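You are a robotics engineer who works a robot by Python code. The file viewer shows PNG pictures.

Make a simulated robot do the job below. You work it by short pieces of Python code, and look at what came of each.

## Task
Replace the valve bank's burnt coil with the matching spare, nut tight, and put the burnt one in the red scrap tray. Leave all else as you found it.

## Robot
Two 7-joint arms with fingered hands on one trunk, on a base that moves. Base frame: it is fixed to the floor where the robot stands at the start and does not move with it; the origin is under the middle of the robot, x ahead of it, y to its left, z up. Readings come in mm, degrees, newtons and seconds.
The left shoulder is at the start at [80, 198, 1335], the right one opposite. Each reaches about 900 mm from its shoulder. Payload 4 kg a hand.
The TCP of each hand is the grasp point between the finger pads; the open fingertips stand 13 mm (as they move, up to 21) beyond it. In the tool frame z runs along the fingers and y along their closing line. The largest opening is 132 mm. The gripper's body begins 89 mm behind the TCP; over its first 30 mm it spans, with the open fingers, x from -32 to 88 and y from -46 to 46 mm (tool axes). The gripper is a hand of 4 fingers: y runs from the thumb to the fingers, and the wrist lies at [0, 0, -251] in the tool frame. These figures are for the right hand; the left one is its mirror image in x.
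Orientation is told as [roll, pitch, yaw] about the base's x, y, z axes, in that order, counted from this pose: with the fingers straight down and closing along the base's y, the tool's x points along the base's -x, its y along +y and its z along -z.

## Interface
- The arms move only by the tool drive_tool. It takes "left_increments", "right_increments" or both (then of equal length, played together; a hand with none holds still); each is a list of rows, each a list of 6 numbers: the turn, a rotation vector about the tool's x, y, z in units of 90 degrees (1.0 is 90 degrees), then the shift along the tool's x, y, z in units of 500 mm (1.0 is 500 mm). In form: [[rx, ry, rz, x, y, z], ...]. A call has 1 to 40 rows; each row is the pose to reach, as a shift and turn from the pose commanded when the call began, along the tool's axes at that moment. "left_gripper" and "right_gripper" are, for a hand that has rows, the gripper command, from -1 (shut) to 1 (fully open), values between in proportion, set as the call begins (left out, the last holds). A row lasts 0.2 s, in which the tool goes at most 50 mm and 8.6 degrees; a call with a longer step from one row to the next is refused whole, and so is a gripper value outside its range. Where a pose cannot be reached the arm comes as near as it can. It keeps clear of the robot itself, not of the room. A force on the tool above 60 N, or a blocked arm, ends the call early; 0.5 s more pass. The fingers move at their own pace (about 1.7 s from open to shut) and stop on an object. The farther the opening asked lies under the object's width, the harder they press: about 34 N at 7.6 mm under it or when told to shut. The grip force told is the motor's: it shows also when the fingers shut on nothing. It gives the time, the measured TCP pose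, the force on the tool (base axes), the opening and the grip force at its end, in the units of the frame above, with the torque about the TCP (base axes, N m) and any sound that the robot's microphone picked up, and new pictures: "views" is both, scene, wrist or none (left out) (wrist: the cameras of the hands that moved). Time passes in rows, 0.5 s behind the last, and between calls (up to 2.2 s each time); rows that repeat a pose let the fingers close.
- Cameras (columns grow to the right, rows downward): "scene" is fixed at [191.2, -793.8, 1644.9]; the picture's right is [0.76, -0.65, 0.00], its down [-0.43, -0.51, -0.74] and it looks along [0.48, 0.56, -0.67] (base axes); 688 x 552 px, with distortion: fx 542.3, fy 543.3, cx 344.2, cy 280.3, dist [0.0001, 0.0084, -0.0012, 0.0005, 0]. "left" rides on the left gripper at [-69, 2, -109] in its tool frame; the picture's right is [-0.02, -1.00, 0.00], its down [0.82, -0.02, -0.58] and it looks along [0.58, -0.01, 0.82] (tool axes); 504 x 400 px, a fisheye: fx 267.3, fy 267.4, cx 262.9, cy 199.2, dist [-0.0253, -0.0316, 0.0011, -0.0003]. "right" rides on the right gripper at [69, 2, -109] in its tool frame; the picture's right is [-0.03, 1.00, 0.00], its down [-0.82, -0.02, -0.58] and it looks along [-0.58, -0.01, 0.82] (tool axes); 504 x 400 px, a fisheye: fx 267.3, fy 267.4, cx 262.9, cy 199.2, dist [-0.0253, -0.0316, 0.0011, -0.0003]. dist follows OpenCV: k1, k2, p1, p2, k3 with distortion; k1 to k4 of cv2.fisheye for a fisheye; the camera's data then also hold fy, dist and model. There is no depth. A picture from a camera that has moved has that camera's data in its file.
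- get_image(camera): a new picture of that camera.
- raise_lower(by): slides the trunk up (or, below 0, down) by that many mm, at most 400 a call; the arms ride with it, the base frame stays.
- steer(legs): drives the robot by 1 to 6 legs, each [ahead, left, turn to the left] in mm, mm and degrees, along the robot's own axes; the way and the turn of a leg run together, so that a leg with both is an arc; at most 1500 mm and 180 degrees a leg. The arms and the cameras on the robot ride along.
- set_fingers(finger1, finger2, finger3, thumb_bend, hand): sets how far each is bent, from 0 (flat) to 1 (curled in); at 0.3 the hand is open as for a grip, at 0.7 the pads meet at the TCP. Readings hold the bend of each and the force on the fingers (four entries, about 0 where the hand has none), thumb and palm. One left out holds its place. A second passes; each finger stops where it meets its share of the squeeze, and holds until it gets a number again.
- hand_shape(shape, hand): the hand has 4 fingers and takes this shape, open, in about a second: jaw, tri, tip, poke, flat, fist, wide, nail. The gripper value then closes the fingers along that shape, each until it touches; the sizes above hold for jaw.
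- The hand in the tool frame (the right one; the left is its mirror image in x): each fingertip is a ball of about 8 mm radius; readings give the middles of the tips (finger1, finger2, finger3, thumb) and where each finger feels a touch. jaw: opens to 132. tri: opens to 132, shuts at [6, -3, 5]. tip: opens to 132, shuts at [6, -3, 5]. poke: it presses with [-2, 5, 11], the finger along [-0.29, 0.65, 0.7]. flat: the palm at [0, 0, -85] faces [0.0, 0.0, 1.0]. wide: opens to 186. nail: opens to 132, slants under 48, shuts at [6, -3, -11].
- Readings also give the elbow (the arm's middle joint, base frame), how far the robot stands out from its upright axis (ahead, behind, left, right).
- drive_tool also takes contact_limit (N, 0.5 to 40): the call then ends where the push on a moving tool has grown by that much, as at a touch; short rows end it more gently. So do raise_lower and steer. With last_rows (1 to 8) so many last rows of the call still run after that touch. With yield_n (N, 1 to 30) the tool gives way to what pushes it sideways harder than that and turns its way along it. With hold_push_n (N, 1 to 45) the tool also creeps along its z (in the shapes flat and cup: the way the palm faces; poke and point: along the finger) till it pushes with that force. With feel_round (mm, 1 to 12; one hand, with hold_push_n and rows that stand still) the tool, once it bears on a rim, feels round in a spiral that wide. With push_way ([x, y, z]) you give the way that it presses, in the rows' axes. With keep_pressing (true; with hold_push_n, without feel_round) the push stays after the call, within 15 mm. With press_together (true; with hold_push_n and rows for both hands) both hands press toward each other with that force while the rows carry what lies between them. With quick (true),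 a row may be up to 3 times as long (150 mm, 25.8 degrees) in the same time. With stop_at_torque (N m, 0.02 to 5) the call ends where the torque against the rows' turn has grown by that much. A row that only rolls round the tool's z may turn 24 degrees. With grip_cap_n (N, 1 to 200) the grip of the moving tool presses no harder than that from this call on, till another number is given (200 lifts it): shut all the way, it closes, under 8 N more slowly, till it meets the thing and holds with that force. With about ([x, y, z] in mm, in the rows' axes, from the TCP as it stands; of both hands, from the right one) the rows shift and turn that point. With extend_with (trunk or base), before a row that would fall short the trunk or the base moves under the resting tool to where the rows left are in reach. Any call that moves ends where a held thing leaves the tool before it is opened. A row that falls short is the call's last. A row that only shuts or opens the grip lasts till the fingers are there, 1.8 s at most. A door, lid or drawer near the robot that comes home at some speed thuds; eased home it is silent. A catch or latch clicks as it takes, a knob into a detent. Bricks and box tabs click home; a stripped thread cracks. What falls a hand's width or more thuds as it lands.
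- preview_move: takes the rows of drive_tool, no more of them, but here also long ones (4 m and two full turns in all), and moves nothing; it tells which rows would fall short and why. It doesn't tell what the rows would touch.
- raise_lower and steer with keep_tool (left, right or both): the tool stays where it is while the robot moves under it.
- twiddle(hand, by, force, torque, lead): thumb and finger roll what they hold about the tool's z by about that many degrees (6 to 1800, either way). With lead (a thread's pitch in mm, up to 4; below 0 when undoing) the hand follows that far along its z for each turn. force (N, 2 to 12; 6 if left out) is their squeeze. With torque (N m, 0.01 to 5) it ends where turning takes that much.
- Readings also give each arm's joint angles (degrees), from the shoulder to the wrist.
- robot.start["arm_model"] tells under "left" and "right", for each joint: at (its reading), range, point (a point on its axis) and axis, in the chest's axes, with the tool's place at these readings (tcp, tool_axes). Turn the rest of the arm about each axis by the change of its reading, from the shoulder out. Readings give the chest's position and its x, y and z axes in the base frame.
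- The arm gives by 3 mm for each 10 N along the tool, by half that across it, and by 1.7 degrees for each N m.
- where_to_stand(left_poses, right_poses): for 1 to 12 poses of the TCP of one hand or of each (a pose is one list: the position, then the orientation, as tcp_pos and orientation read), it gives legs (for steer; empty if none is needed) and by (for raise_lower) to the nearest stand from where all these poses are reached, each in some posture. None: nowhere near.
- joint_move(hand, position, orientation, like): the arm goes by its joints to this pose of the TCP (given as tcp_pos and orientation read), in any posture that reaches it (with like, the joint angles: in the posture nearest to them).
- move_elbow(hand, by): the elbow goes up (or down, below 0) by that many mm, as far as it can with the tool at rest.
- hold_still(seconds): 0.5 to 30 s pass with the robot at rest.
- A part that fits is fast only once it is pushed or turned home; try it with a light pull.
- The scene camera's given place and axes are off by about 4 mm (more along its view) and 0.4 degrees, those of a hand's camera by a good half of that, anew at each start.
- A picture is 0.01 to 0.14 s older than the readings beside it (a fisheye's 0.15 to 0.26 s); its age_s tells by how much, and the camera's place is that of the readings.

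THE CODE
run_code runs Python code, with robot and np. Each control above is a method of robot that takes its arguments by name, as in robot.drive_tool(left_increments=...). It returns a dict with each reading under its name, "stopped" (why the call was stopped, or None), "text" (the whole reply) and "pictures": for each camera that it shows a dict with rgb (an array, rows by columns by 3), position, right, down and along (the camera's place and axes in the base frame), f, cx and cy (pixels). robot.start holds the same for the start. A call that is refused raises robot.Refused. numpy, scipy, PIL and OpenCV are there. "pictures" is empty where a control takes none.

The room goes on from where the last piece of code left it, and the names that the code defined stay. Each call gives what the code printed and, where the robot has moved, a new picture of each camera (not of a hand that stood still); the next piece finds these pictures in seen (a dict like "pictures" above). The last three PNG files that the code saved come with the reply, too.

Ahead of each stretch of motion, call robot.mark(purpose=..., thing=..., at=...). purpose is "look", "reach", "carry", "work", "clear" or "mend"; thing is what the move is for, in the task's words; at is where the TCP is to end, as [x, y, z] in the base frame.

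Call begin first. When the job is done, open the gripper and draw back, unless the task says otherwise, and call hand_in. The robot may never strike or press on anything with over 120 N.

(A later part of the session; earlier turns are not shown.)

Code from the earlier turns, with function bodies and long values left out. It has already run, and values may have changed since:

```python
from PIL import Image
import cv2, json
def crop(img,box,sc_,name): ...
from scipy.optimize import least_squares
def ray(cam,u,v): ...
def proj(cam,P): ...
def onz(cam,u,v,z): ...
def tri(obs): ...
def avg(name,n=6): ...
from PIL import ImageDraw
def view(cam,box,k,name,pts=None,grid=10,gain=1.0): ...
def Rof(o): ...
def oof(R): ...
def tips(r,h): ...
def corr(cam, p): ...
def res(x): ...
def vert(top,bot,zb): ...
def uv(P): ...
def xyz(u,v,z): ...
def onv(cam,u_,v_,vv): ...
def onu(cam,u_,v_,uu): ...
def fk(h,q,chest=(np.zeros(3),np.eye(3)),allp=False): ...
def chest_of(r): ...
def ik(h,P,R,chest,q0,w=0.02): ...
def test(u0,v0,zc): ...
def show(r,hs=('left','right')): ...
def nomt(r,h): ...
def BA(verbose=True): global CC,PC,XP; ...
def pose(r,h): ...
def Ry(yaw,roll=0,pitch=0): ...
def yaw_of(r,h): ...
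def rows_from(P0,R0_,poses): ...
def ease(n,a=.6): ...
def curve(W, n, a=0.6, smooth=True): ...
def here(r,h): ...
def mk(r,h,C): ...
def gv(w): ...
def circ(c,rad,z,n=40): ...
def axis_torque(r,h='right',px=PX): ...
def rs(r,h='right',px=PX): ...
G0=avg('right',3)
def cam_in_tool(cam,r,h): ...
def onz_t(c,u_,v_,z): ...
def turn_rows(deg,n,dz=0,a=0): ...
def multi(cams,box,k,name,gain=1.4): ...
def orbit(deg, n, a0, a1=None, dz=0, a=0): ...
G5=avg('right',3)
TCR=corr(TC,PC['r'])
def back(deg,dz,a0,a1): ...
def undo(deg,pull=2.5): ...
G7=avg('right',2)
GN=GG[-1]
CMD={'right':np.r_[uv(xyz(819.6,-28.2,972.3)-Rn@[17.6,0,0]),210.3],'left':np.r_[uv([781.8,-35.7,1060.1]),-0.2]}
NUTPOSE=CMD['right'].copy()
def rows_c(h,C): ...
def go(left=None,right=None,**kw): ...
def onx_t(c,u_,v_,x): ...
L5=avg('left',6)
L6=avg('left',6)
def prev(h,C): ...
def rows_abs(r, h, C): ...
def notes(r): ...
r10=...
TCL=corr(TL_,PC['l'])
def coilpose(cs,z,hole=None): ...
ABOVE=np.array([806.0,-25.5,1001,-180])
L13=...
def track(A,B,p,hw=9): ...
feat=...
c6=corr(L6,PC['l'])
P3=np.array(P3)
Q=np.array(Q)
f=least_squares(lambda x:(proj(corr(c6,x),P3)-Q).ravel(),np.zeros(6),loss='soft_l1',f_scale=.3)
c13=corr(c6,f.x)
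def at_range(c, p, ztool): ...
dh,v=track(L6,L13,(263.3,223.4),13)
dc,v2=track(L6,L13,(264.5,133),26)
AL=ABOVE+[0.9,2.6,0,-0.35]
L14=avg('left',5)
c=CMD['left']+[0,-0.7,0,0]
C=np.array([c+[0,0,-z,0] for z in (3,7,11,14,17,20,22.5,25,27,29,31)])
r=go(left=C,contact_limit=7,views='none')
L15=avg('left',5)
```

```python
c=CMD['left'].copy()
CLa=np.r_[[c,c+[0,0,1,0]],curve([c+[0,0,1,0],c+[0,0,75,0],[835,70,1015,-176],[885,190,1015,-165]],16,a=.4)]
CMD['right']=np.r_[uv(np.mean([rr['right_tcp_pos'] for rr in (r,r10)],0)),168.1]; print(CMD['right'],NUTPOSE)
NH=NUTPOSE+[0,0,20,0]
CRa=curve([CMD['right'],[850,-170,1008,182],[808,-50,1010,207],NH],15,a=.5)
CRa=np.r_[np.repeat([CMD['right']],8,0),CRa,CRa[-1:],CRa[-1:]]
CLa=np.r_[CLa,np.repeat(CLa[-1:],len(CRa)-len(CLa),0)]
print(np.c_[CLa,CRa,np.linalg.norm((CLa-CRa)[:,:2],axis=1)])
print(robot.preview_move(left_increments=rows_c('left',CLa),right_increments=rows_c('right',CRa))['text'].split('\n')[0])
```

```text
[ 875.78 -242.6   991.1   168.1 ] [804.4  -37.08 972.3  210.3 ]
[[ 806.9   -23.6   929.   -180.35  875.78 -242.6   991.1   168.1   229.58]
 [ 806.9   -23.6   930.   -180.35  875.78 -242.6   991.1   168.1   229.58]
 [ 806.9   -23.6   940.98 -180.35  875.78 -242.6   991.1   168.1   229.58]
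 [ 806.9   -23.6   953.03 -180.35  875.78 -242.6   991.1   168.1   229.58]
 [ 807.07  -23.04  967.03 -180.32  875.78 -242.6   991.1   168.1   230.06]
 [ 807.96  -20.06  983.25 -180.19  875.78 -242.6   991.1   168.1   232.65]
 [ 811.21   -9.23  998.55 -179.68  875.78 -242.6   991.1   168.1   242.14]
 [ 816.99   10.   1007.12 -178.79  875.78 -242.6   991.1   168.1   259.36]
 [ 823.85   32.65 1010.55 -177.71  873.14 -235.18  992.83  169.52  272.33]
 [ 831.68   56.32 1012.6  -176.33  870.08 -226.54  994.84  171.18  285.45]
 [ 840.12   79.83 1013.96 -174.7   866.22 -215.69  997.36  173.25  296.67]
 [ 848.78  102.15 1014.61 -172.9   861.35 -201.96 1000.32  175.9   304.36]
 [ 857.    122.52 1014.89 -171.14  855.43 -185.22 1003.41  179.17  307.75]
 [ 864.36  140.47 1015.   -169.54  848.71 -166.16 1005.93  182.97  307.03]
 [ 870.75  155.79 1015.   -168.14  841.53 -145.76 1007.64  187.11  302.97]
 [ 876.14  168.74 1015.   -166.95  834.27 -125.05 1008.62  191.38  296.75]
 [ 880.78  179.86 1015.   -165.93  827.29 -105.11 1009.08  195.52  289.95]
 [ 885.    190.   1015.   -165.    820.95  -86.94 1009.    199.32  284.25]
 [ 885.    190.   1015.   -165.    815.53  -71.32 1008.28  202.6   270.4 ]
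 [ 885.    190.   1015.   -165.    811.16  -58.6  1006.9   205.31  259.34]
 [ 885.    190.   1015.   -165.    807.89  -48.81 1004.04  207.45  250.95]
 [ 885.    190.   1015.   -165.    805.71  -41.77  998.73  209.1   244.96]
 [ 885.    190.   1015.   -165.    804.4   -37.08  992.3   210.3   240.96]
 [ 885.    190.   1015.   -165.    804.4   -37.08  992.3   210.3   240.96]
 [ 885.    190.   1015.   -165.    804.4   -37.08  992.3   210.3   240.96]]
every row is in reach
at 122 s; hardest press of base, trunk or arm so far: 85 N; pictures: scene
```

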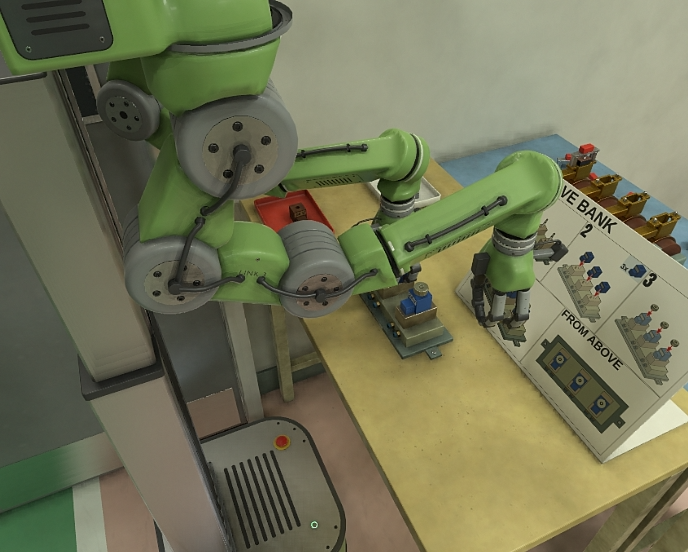

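```python
robot.mark(purpose='clear',thing='blue spare coil',at=xyz(*CLa[-1,:3]).tolist())
r=go(left=CLa[:1],left_gripper=gv(44),views='none'); show(r,['left']); print(r['left_finger forces'])
if r['left_grip_width']>39 and max(r['left_finger forces'])<1:
    robot.mark(purpose='carry',thing='nut',at=xyz(*NUTPOSE[:3]).tolist())
    r=go(left=CLa[2:],right=CRa[2:],views='none'); show(r); notes(r); print(r['right_finger forces'])
    r11=r; R8=avg('right',6)
    multi([GN,R8],(200,50,330,200),5,'a.png',gain=1.3)
```

```text
t 124.7 stopped None
left uvz [809.96 -25.87 932.8 ] ori [  0.2   0.4 179.7] F [0.0, -0.5, -0.4] M [-0.02, -0.06, -0.03] w 44.9 gf 0.1 q [-35.5, -27.9, 71.5, 61.2, 48.0, -131.6, -6.6]
[0.0, 0.1, 0.0, 0.0, 0.1, 0.0]
t 130.3 stopped None
left uvz [ 885.61  189.56 1016.5 ] ori [  0.2   0.1 194.8] F [-0.4, -0.1, 0.4] M [0.01, 0.01, -0.01] w 44.9 gf 0.1 q [0.0, -29.0, 88.1, 54.2, 60.7, -148.5, -14.4]
right uvz [806.69 -37.78 993.7 ] ori [  -0.1    0.2 -149.7] F [-0.1, -0.4, 0.7] M [-0.01, 0.01, -0.01] w 14.5 gf 14.5 q [-29.4, -40.9, 90.7, 60.1, 124.9, 141.5, -146.1]
['robot x, y, heading: [407.3, -128.4, -16.4]', 'chest position: [409.5, -127.2, 1383.5]']
[12.5, 0.1, 0.0, 0.0, 12.5, 0.0]
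at 130 s; hardest press of base, trunk or arm so far: 85 N; pictures: scene, right, left, a.png
```

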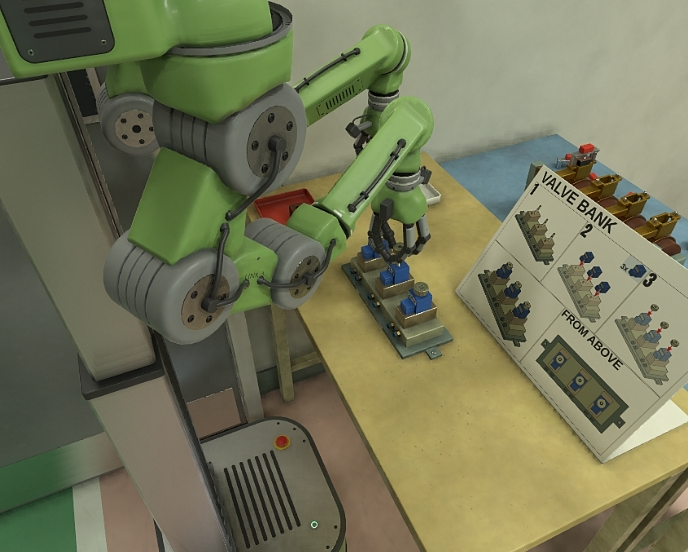

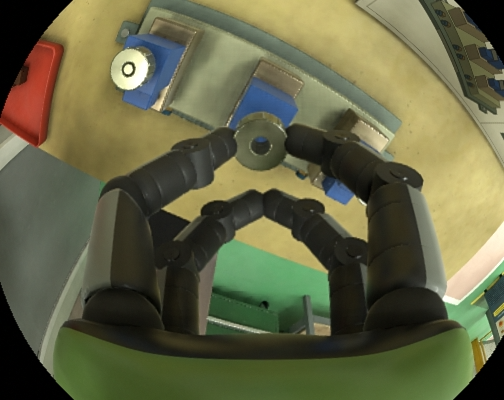

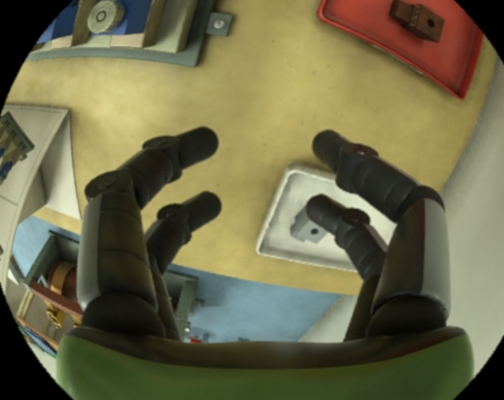

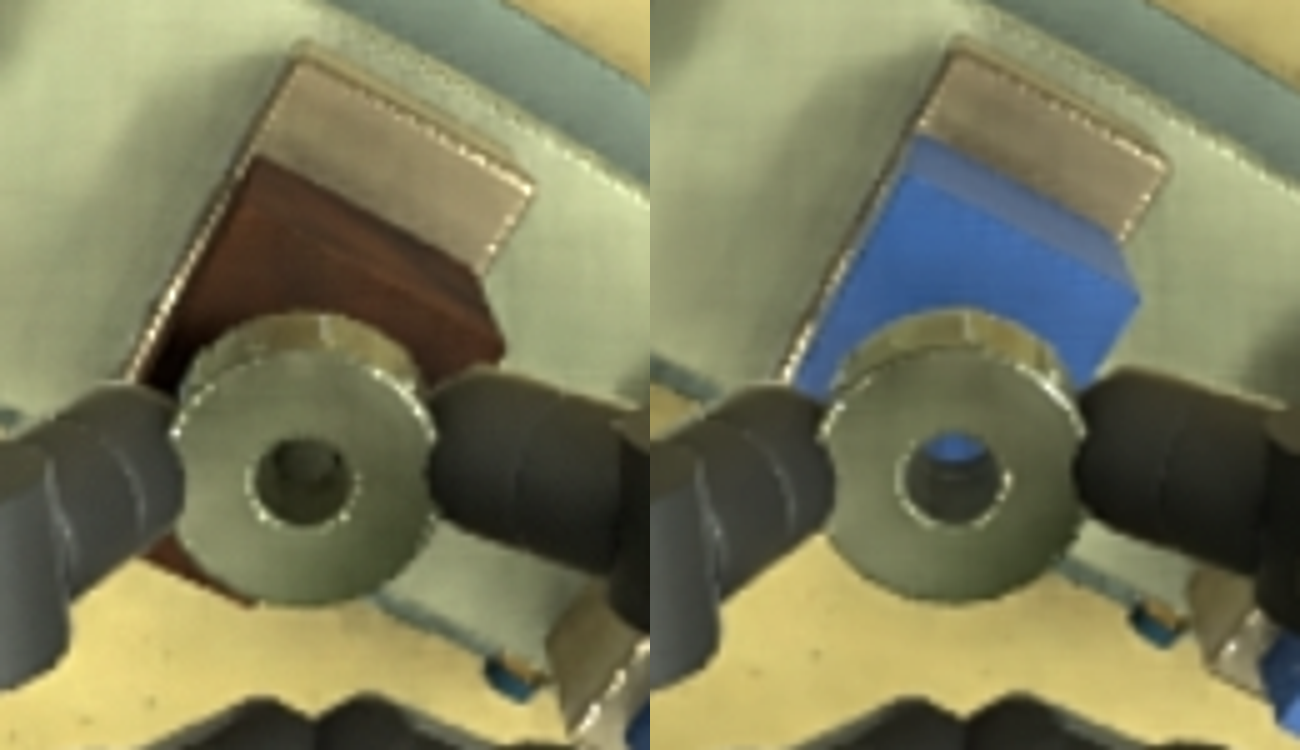

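```python
def warp_track(cA,cB,p,z,hw=8,m=6,k=6):
    P=onz(cA,*p,z); q=proj(cB,P)[0]
    gx=np.arange(-hw*k,hw*k+1)/k; 
    # local affine map from B pixels to A pixels through the level plane at z
    a0=proj(cA,onz(cB,*q,z))[0]; ax=proj(cA,onz(cB,q[0]+1,q[1],z))[0]-a0; ay=proj(cA,onz(cB,q[0],q[1]+1,z))[0]-a0
    X,Y=np.meshgrid(gx,gx); A=cv2.cvtColor(cA['rgb'],cv2.COLOR_RGB2GRAY); B=cv2.cvtColor(cB['rgb'],cv2.COLOR_RGB2GRAY)
    T=cv2.remap(A,(a0[0]+X*ax[0]+Y*ay[0]).astype('f4'),(a0[1]+X*ax[1]+Y*ay[1]).astype('f4'),cv2.INTER_CUBIC)
    g2=np.arange(-(hw+m)*k,(hw+m)*k+1)/k; X,Y=np.meshgrid(g2,g2)
    I=cv2.remap(B,(q[0]+X).astype('f4'),(q[1]+Y).astype('f4'),cv2.INTER_CUBIC)
    _,v,_,l=cv2.minMaxLoc(cv2.matchTemplate(I,T,cv2.TM_CCOEFF_NORMED)); return P,q+np.array(l)/k-m,v
cN=corr(GN,PC['r']); c8=corr(R8,PC['r'])
keys=['nutL','screwL','pBR','mBR','vRBR','vMBR','vMBL','vLBR','vLBL']
fe=[(tuple(proj(cN,XP[k])[0]),XP[k][2]) for k in keys]+[((45,46),873),((30,153),873),((302,185),876)]
P3=[];Q=[]
for p,z in fe:
    P,q,v=warp_track(cN,c8,p,z); print(np.array(p),q,round(v,2),q-proj(c8,P)[0])
    if v>.85: P3.append(P);Q.append(q)
P3=np.array(P3);Q=np.array(Q)
f=least_squares(lambda x:np.r_[(proj(corr(c8,x),P3)-Q).ravel(),x[:3]/.3*.3],np.zeros(6),loss='soft_l1',f_scale=.3); print(f.x,np.abs(f.fun).mean())
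c8f=corr(c8,f.x)
def held(c,TCm,p,ztool,dz=0):
    Pt=onz_t(TCm,*p,ztool)+[0,0,dz]; loc=np.array([(Pt-TCm['position'])@TCm[k] for k in ('right','down','along')])
    return uv(c['position']+loc[0]*c['right']+loc[1]*c['down']+loc[2]*c['along'])
d,v=track(GN,R8,(260.5,146),20); print(d,v)
n0=held(cN,TCR,(260.7,146.2),-.5,15); n1=held(c8f,TCR,np.array((260.7,146.2))+d,-.5,15); print(n0,n1,n0-n1)
```

```text
[109.6  74.3] [128.93  69.49] 0.96 [4.17 0.  ]
[115.98  32.56] [126.53  32.62] 0.86 [2.33 0.17]
[410.21 129.09] [402.3  122.61] 0.98 [1.83 0.67]
[403.99 143.56] [395.75 135.33] 0.87 [2.17 0.5 ]
[398.42 150.73] [389.82 141.08] 0.87 [3.17 0.83]
[307.13  87.19] [303.81  82.74] 0.9 [3.33 0.5 ]
[260.32  62.08] [261.88  60.69] 0.98 [3.67 0.67]
[187.91  28.61] [196.85  30.5 ] 0.85 [3.67 0.5 ]
[144.93  15.71] [156.8   17.56] 0.84 [ 3.   -0.17]
[45 46] [55.75 43.87] 0.87 [1.17 0.  ]
[ 30 153] [ 39.06 147.11] 0.97 [0.83 0.67]
[302 185] [300.8  174.31] 0.99 [2.67 0.  ]
[ 0.1   0.02  0.12 -2.86 -0.04 -0.2 ] 0.1446252316077238
[ 0.  -0.5] 0.891525149345398
[818.6  -26.74 960.48] [819.22 -25.2  980.61] [ -0.62  -1.54 -20.13]
at 130 s; hardest press of base, trunk or arm so far: 85 N; pictures: none, as the robot has not moved
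```

```python
NA=NH+[-0.6,-1.5,0,0]
robot.mark(purpose='carry',thing='nut',at=xyz(*(NA[:3]-[0,0,23])).tolist())
C=np.array([NH+(NA-NH)*k+[0,0,-z,0] for k,z in ((.6,1.5),(1,4),(1,7))]+[NA+[0,0,-z,0] for z in (9.5,12,14.5,17,19,21,22.5,24,25.5,27)])
r=go(right=C,contact_limit=3,views='none'); rs(r,px=17.6); notes(r); print(r.get('right_touch'))
R9=avg('right',5); multi([GN,R9],(200,50,330,200),5,'a.png',gain=1.3)
```

```text
STOPPED stopped in row 8 (right hand): the force on the tool changed by as much as was asked; the commanded pose now lies on the row's line, as far along as the tool got
t 132.4 stopped in row 8 (right hand): the force on the tool changed by as much as was asked; the commanded pose now lies on the row's line, as far along as the tool got pinch [819.03 -29.11 979.63] yaw -149.7 F [-0.03  0.82 -0.8 ] Tz 0.007 w 14.6 gf 14.2 ff [12.4, 0.0, 0.1, 0.1, 12.9, 0.0] j7 -144.3 {}
['robot x, y, heading: [407.3, -128.4, -16.4]', 'chest position: [409.5, -127.1, 1383.5]']
[[19.0, 9.8, 5.1], None, None, [17.9, -13.9, 3.8]]
at 132 s; hardest press of base, trunk or arm so far: 85 N; pictures: scene, right, a.png
```

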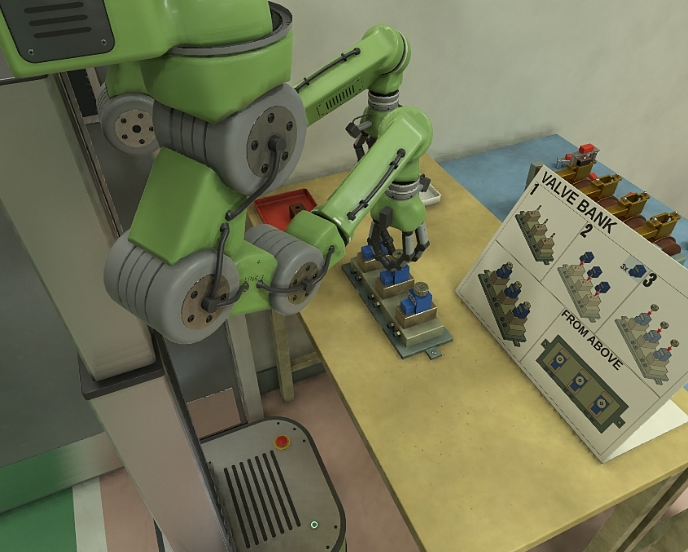

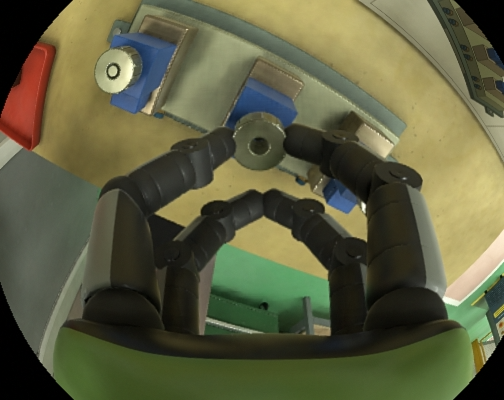

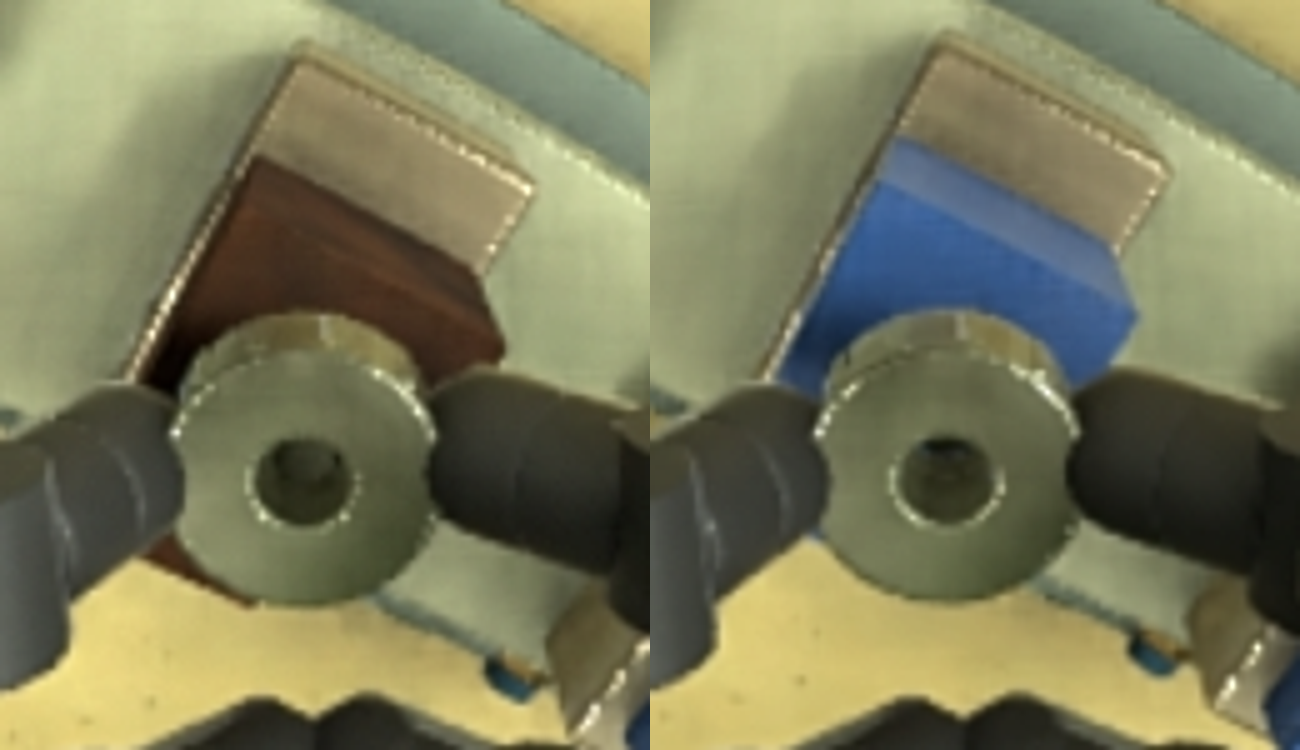

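```python
def nut_offset(Rk):
    ck=corr(Rk,PC['r']); P3=[];Q=[]
    for p,z in fe:
        P,q,v=warp_track(cN,ck,p,z)
        if v>.85: P3.append(P);Q.append(q)
    P3=np.array(P3);Q=np.array(Q)
    f=least_squares(lambda x:np.r_[(proj(corr(ck,x),P3)-Q).ravel(),x[:3]],np.zeros(6),loss='soft_l1',f_scale=.3)
    ckf=corr(ck,f.x); d,v=track(GN,Rk,(260.5,146),20)
    n0=held(cN,TCR,(260.7,146.2),-.5,15); n1=held(ckf,TCR,np.array((260.7,146.2))+d,-.5,15); n2=held(ckf,TCR,(260.7,146.2),-.5,15)
    print(len(P3),np.abs(f.fun).mean().round(2),'in-hand px',d,'nut to go',n0-n1,'hand to go',n0-n2)
nut_offset(R9)
multi([GN,R8,R9],(226,108,296,178),7,'a.png',gain=1.6)
```

```text
12 0.18 in-hand px [-1.12 -0.62] nut to go [ 0.21  0.74 -6.26] hand to go [ 0.24  1.33 -6.26]
at 132 s; hardest press of base, trunk or arm so far: 85 N; pictures: a.png
```

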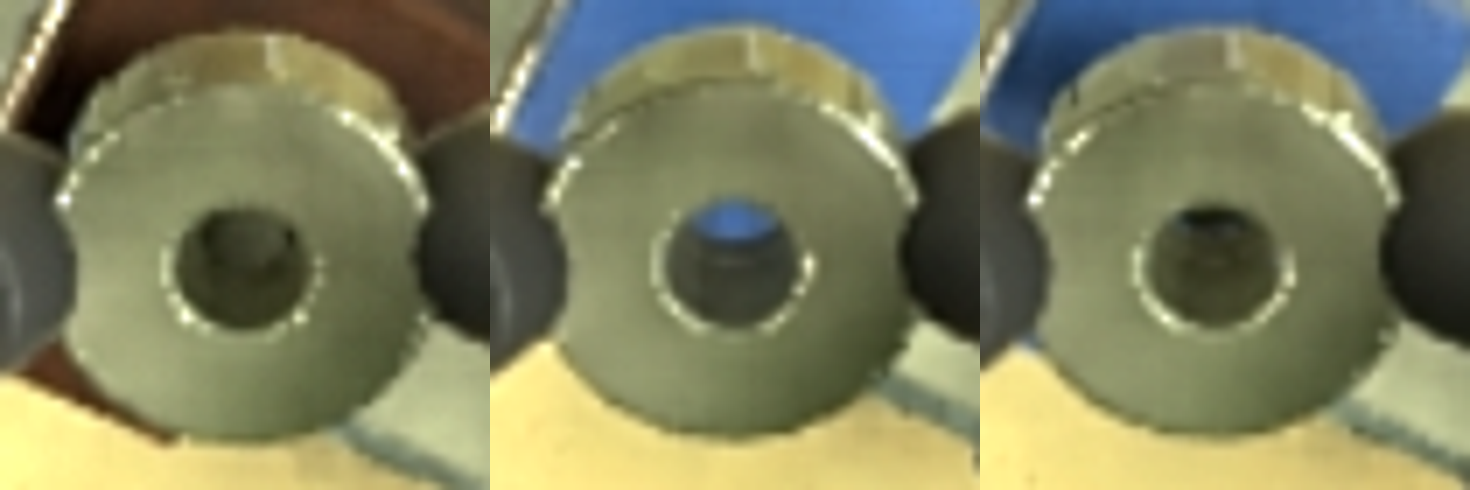

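```python
CMD['right']=np.r_[NA[:2],978.3,NA[3]]
c=CMD['right']+[0.4,1.0,0,0]
C=np.array([c+[0,0,-z,0] for z in (0.3,1.5,3,4.5,6,7.5,9,10.5,12,13)])
r=go(right=C,contact_limit=4,views='none'); rs(r,px=17.6); notes(r); print(r.get('right_touch'))
R10=avg('right',5); nut_offset(R10); multi([GN,R9,R10],(226,108,296,178),7,'a.png',gain=1.6)
```

```text
STOPPED stopped in row 10 (right hand): the force on the tool changed by as much as was asked; the commanded pose now lies on the row's line, as far along as the tool got
t 135.2 stopped in row 10 (right hand): the force on the tool changed by as much as was asked; the commanded pose now lies on the row's line, as far along as the tool got pinch [819.67 -29.16 968.96] yaw -149.8 F [-3.09 -2.26  3.  ] Tz 0.007 w 14.6 gf 14.1 ff [12.9, 0.0, 0.0, 0.0, 12.7, 0.0] j7 -142.7 {}
['robot x, y, heading: [407.3, -128.4, -16.4]', 'chest position: [408.7, -127.3, 1384.1]']
[[18.6, 9.7, 4.3], None, None, [17.1, -14.2, 4.5]]
12 0.13 in-hand px [-1.12  1.  ] nut to go [0.82 0.24 4.28] hand to go [0.14 0.45 4.28]
at 135 s; hardest press of base, trunk or arm so far: 85 N; pictures: scene, right, a.png
```

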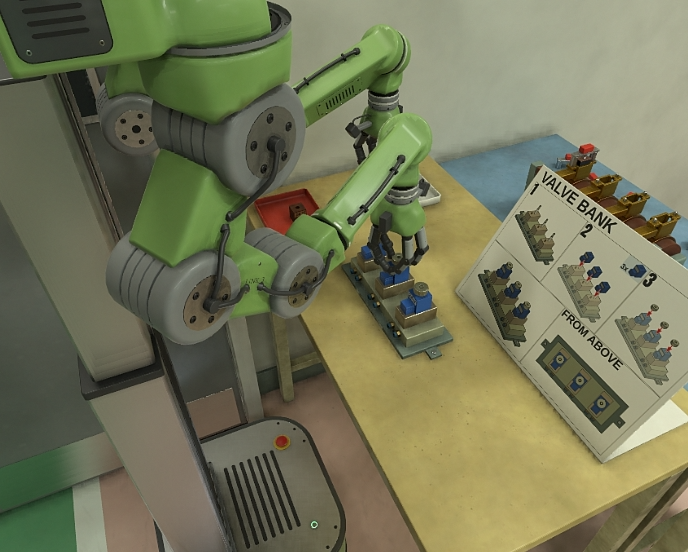

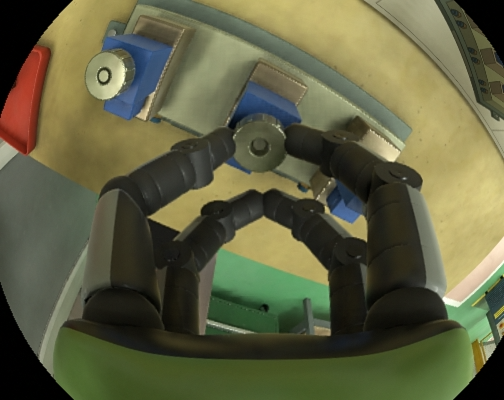

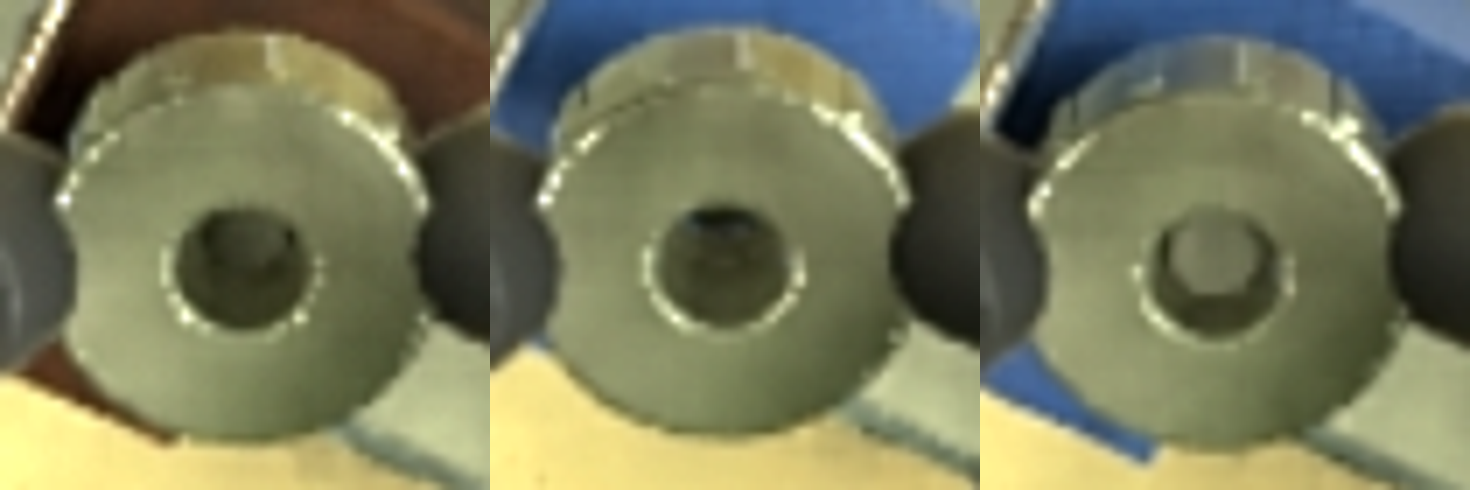

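```python
AX=[17.1,-0.7,0]
robot.mark(purpose='work',thing='nut',at=r['right_tcp_pos'])
rows=orbit(305,36,AX,dz=1.1)
t=robot.preview_move(right_increments=rows)['text'].split('\n')[0]; print(t)
if 'short' not in t:
    r=robot.drive_tool(right_increments=rows+rows[-1:]*2,stop_at_torque=0.2,views='none'); rs(r,px=17.1); notes(r); print(r.get('right_touch'),r.get('right_mean force'),r['right_joint angles'])
    R11=avg('right',4); multi([R10,R11,G7],(226,108,296,178),7,'a.png',gain=1.4)
```

```text
every row is in reach
t 142.9 None pinch [820.87 -27.84 968.19] yaw -94.9 F [1.33 0.08 2.6 ] Tz 0.033 w 13.9 gf 14.0 ff [13.3, 0.1, 0.0, 0.1, 12.3, 0.1] j7 136.7 {}
['robot x, y, heading: [407.3, -128.4, -16.5]', 'chest position: [410.0, -127.5, 1385.6]']
[[19.2, 10.8, 5.7], None, None, [18.9, -13.0, 4.7]] [0.82, -0.33, 2.56] [-27.2, -19.9, 52.1, 86.3, 104.8, 165.1, 136.7]
at 143 s; hardest press of base, trunk or arm so far: 85 N; pictures: scene, right, a.png
```

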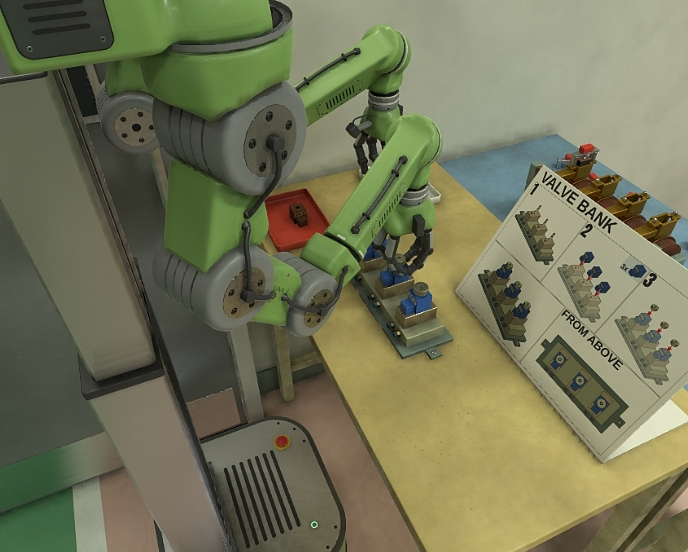

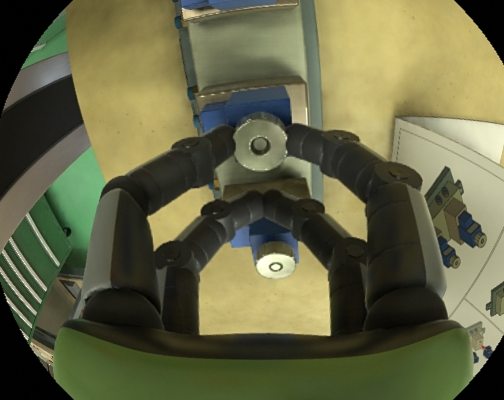

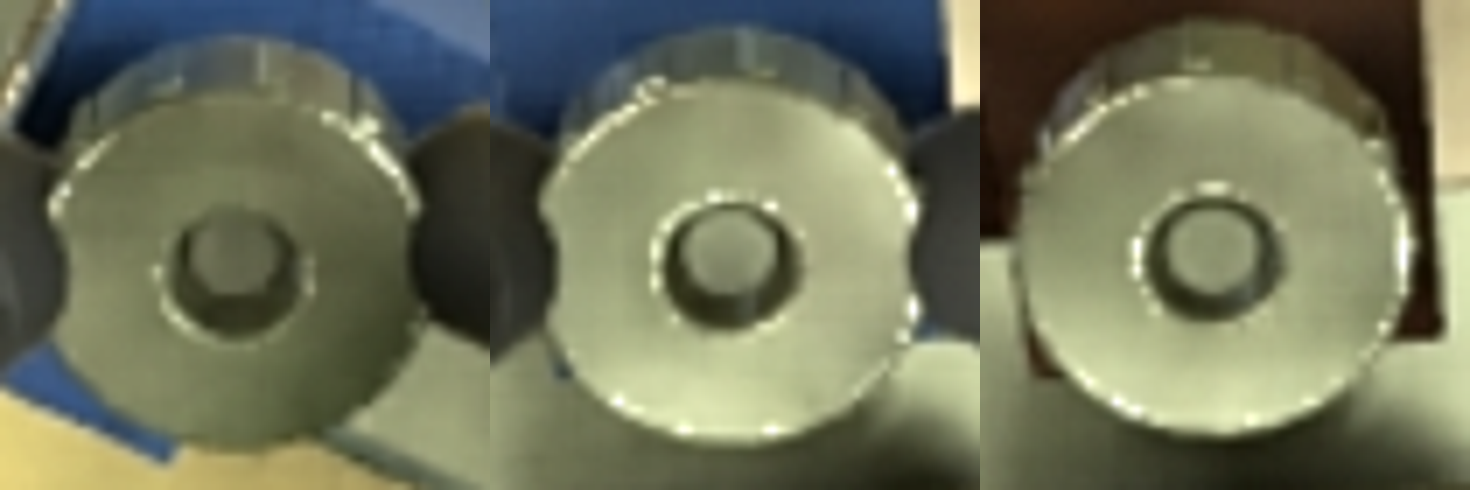

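```python
AX2=[17.5,-0.5,0]
r=back(-305,-0.8,AX,AX2); AX=AX2; rs(r,px=17.5); notes(r)
R12=avg('right',3)
def do_up(deg,dz,tq,cap=14,n=36):
    robot.drive_tool(right_increments=[[0]*6],right_gripper=-1,grip_cap_n=cap,views='none')
    rows=orbit(deg,n,AX,dz=dz)
    return robot.drive_tool(right_increments=[[0]*6]+rows+rows[-1:]*2,stop_at_torque=tq,views='none')
if not r['stopped']:
    r=do_up(305,1.2,0.15); rs(r,px=17.5); notes(r); print(r.get('right_touch'),r.get('right_mean force'))
    R13=avg('right',4); multi([R12,R13,G5],(226,108,296,178),7,'a.png',gain=1.4)
```

```text
t 147.6 None pinch [820.09 -28.87 968.76] yaw -149.5 F [-0.05 -0.54 -0.7 ] Tz 0.028 w 36.6 gf 0.1 ff [0.0, 0.0, 0.0, 0.1, 0.1, 0.0] j7 -136.9 {}
['robot x, y, heading: [407.3, -128.4, -16.4]', 'chest position: [409.1, -128.8, 1383.3]']
t 157.0 None pinch [821.36 -27.83 964.27] yaw -95.0 F [ 0.59  2.26 -0.6 ] Tz 0.027 w 14.5 gf 13.3 ff [13.5, 0.1, 0.0, 0.1, 12.1, 0.0] j7 136.8 {}
['robot x, y, heading: [407.4, -128.4, -16.4]', 'chest position: [410.1, -128.4, 1387.3]']
[[17.5, 10.8, 4.4], None, None, [19.0, -14.0, 4.7]] [1.82, 1.17, 0.08]
at 157 s; hardest press of base, trunk or arm so far: 85 N; pictures: scene, a.png
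```

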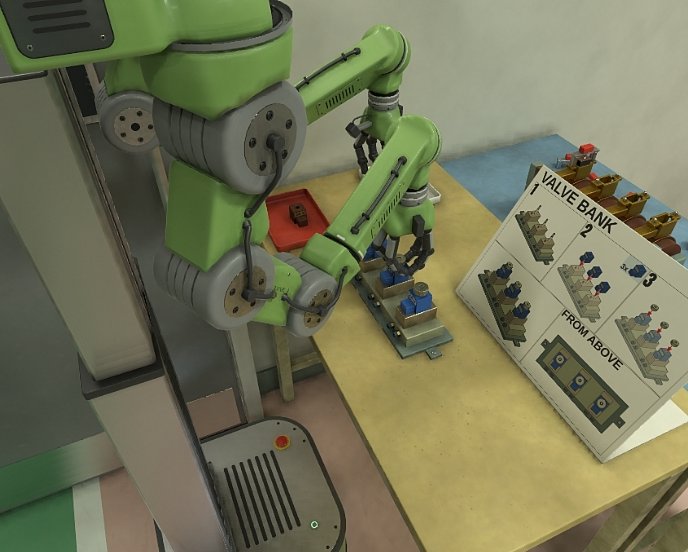

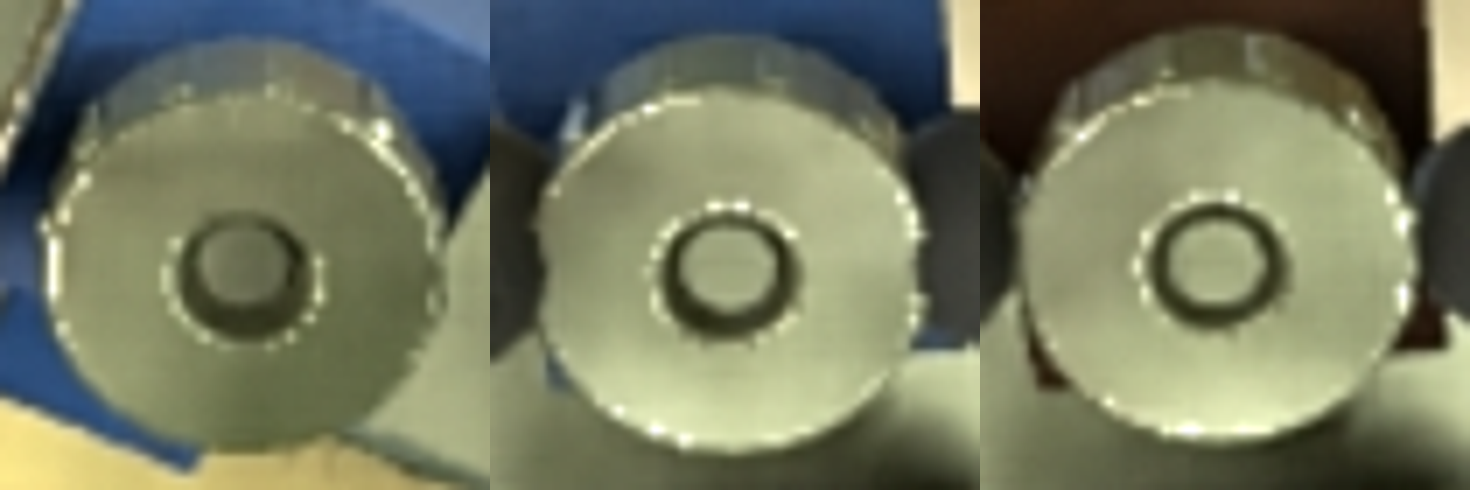

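```python
r=back(-305,-0.3,AX,AX); rs(r,px=17.5); notes(r)
if not r['stopped']:
    r=do_up(305,1.2,0.12); rs(r,px=17.5); notes(r); print(r.get('right_touch'),r.get('right_mean force'),r['right_moment'])
    R14=avg('right',4); multi([R13,R14,G0],(226,108,296,178),7,'a.png',gain=1.4)
```

```text
t 161.7 None pinch [818.95 -28.89 966.27] yaw -149.5 F [-0.11 -0.34 -0.4 ] Tz -0.026 w 37.0 gf 0.0 ff [0.0, 0.0, 0.0, 0.0, 0.1, 0.1] j7 -138.1 {}
['robot x, y, heading: [407.3, -128.4, -16.4]', 'chest position: [410.2, -127.2, 1383.0]']
t 171.0 None pinch [820.36 -25.84 965.03] yaw -95.0 F [1.35 4.98 0.4 ] Tz 0.036 w 14.6 gf 14.0 ff [13.0, 0.0, 0.0, 0.0, 11.6, 0.0] j7 137.1 {}
['robot x, y, heading: [407.4, -128.4, -16.4]', 'chest position: [410.5, -127.6, 1385.7]']
[[16.3, 11.7, 5.0], None, None, [17.2, -13.1, 5.5]] [2.52, 4.46, 0.03] [0.02, -0.05, 0.02]
at 171 s; hardest press of base, trunk or arm so far: 85 N; pictures: scene, a.png
```

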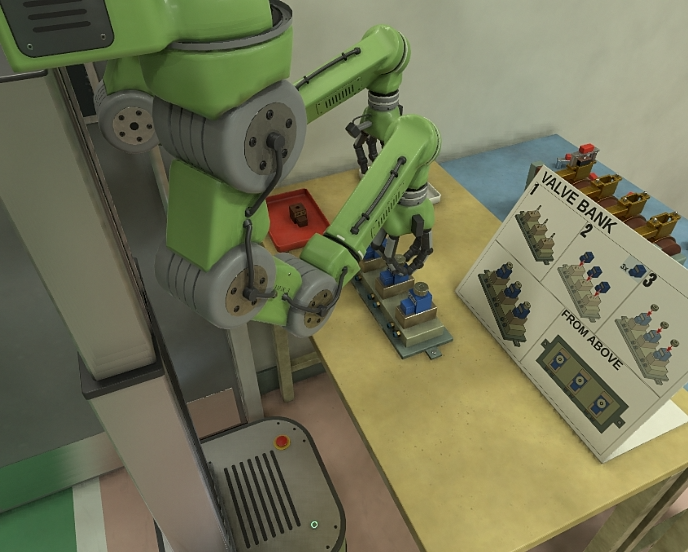

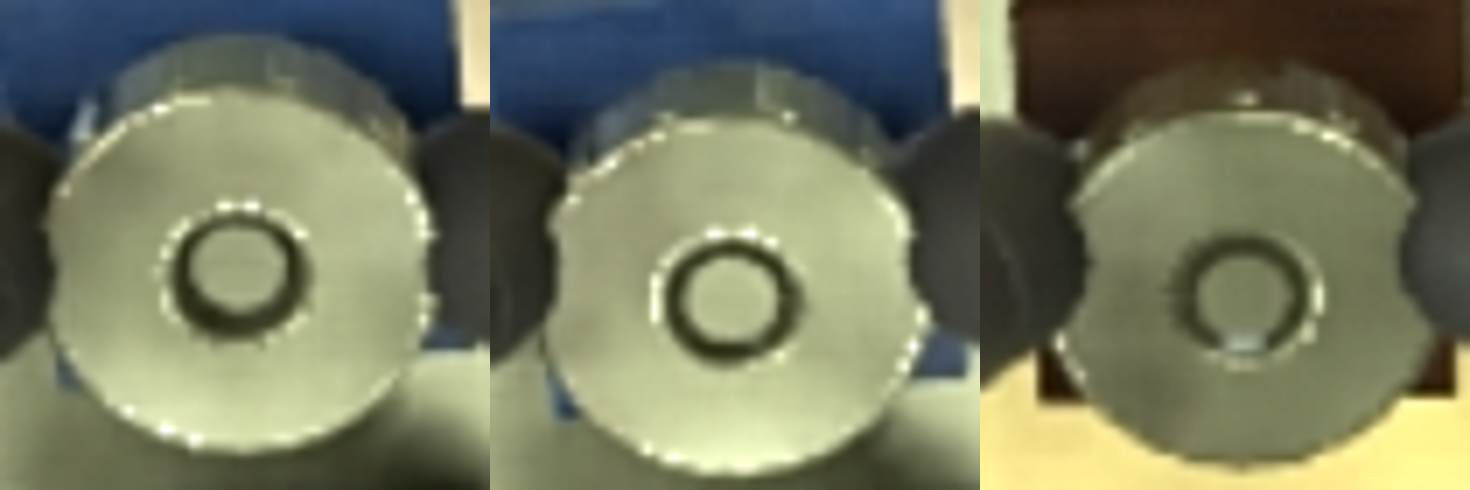

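```python
AX2=[18.2,-0.5,0]
r=back(-240,-0.2,AX,AX2); AX=AX2; rs(r,px=18.2); notes(r)
R15=avg('right',3)
if not r['stopped']:
    robot.drive_tool(right_increments=[[0]*6],right_gripper=-1,grip_cap_n=18,views='none')
    rows=[[0]*6]+turn_rows(235,38,dz=0.7)
    r=robot.drive_tool(right_increments=rows,about=AX,stop_at_torque=0.14,views='none'); rs(r,px=18.2); notes(r); print(r.get('right_touch'),r['right_moment'],r['right_fingertips'])
    R16=avg('right',4); multi([R15,R16,G0],(226,108,296,178),7,'a.png',gain=1.4)
```

```text
t 176.1 None pinch [819.77 -28.82 965.86] yaw 145.1 F [ 0.67  0.2  -0.8 ] Tz -0.020 w 36.7 gf 0.1 ff [0.0, 0.0, 0.1, 0.0, 0.0, 0.0] j7 -73.6 {}
['robot x, y, heading: [407.3, -128.4, -16.4]', 'chest position: [409.5, -127.4, 1384.9]']
t 186.0 None pinch [819.5  -25.07 964.63] yaw -89.8 F [-0.8   5.19  0.5 ] Tz 0.126 w 13.1 gf 18.4 ff [14.7, 0.0, 0.0, 0.0, 14.8, 0.0] j7 131.7 {}
['robot x, y, heading: [407.3, -128.4, -16.5]', 'chest position: [409.5, -126.1, 1389.1]']
[[17.6, 11.8, 3.7], None, None, [17.1, -13.2, 3.6]] [-0.01, 0.03, 0.14] [[18.7, 16.7, 4.6], [-18.1, 3.9, 4.7], [-17.7, -4.4, 5.0], [18.1, -18.1, 3.9]]
at 186 s; hardest press of base, trunk or arm so far: 85 N; pictures: scene, right, a.png
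```

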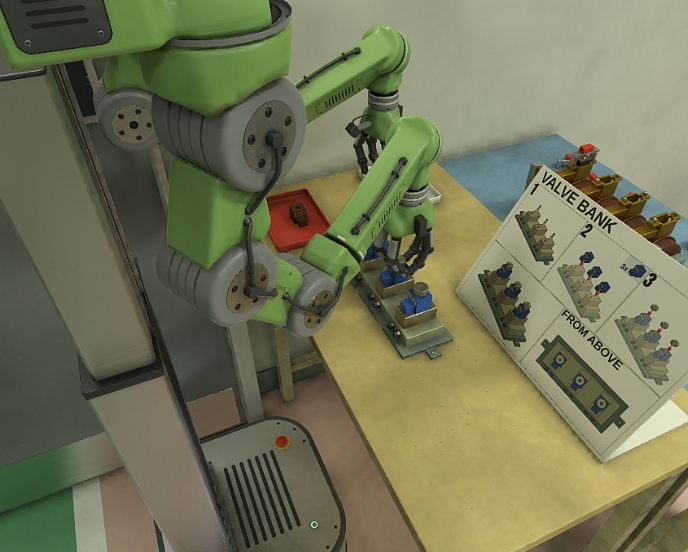

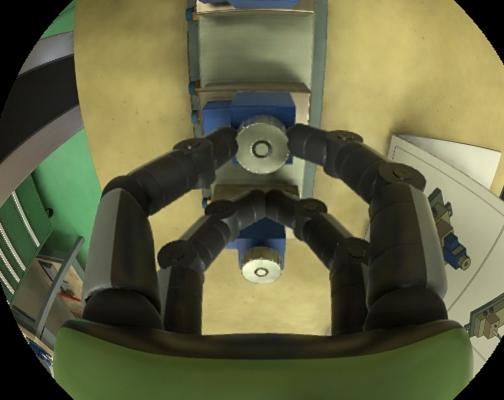

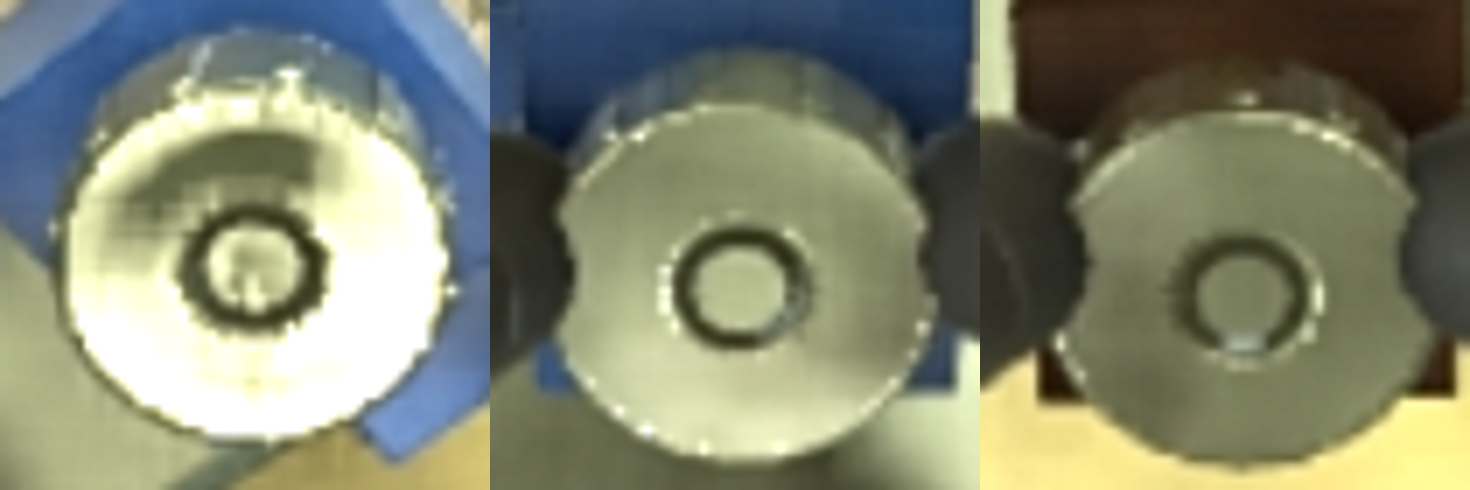

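```python
AX=[17.6,-0.5,0]
r=robot.drive_tool(right_increments=[[0]*6]+turn_rows(10,4),right_gripper=-1,grip_cap_n=26,about=AX,stop_at_torque=0.2,views='none'); rs(r,px=17); notes(r); print(r.get('right_touch'),r['right_moment'],r['right_fingertips'])
R17=avg('right',4); multi([R16,R17],(216,100,306,185),8,'a.png',gain=1.4)
```

```text
t 187.5 None pinch [819.51 -29.26 964.3 ] yaw -99.8 F [-2.69  0.98 -0.2 ] Tz 0.132 w 13.0 gf 26.1 ff [21.2, 0.0, 0.0, 0.0, 23.3, 0.0] j7 142.8 {}
['robot x, y, heading: [407.3, -128.4, -16.4]', 'chest position: [409.7, -127.8, 1391.8]']
[[18.6, 10.1, 4.2], None, None, [18.2, -13.3, 4.0]] [0.0, 0.01, 0.18] [[17.3, 16.1, 3.7], [-18.1, 3.9, 4.7], [-17.9, -3.8, 5.4], [19.4, -16.7, 3.7]]
at 187 s; hardest press of base, trunk or arm so far: 85 N; pictures: scene, right, a.png
```

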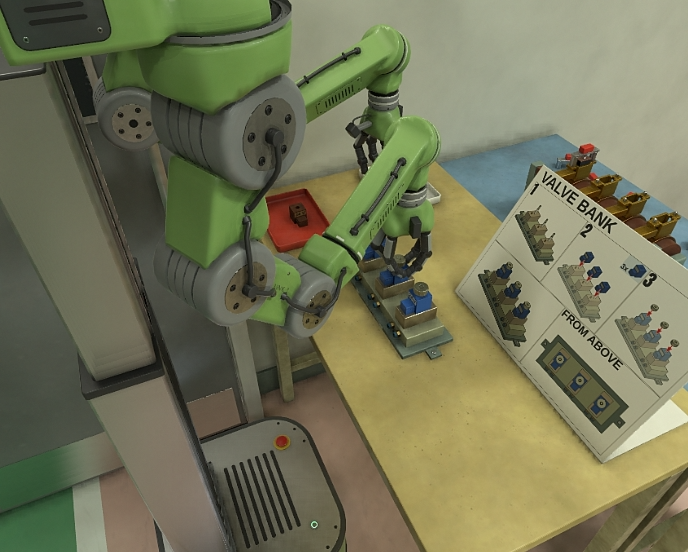

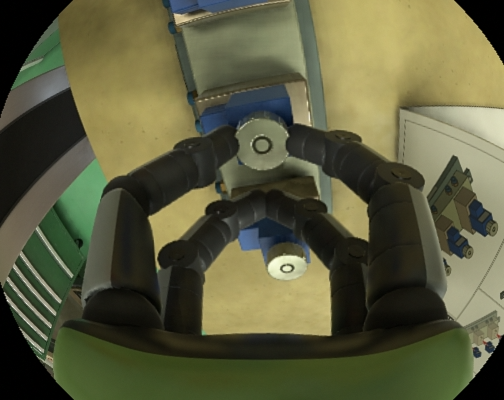

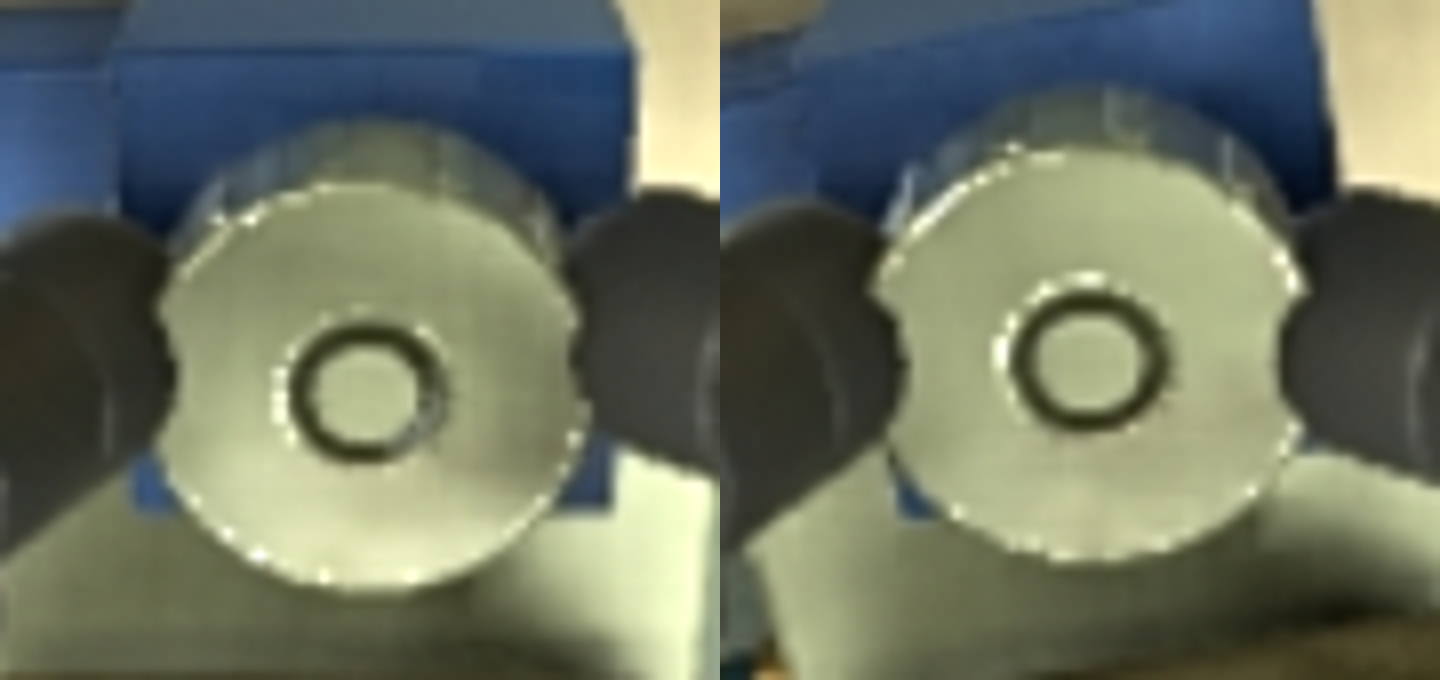

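```python
R17=avg('right',10)
def unwrap(c,ctr,zs=np.linspace(0.5,9.5,40),an=np.linspace(-75,75,900)):
    P=onz_t(TCR,*ctr,-1.0); A,Zs=np.meshgrid(np.radians(an),zs)
    X=np.stack([P[0]+13*np.cos(A),P[1]+13*np.sin(A),-1+Zs],-1).reshape(-1,3); q=proj(TCR,X).reshape(*A.shape,2).astype('f4')
    im=cv2.remap(c['rgb'],q[...,0],q[...,1],cv2.INTER_CUBIC).astype(float); im=np.clip(im/np.percentile(im,98)*255,0,255).astype(np.uint8)
    return cv2.resize(im,None,fx=1,fy=3)
W=np.concatenate([unwrap(R14,(260.7,150.6)),unwrap(R16,(261.3,148.6)),unwrap(R17,(261.8,144.7))],0)
im=Image.fromarray(W); d=ImageDraw.Draw(im)
for a in range(-70,71,10): x=(a+75)*6; d.line([x,0,x,6],fill=(255,0,0)); d.text((x-6,8),str(a),fill=(255,0,0))
im.save('a.png')
multi([R16,R17],(230,108,294,140),12,'b.png',gain=2.0)
```

```text
at 187 s; hardest press of base, trunk or arm so far: 85 N; pictures: a.png, b.png
```

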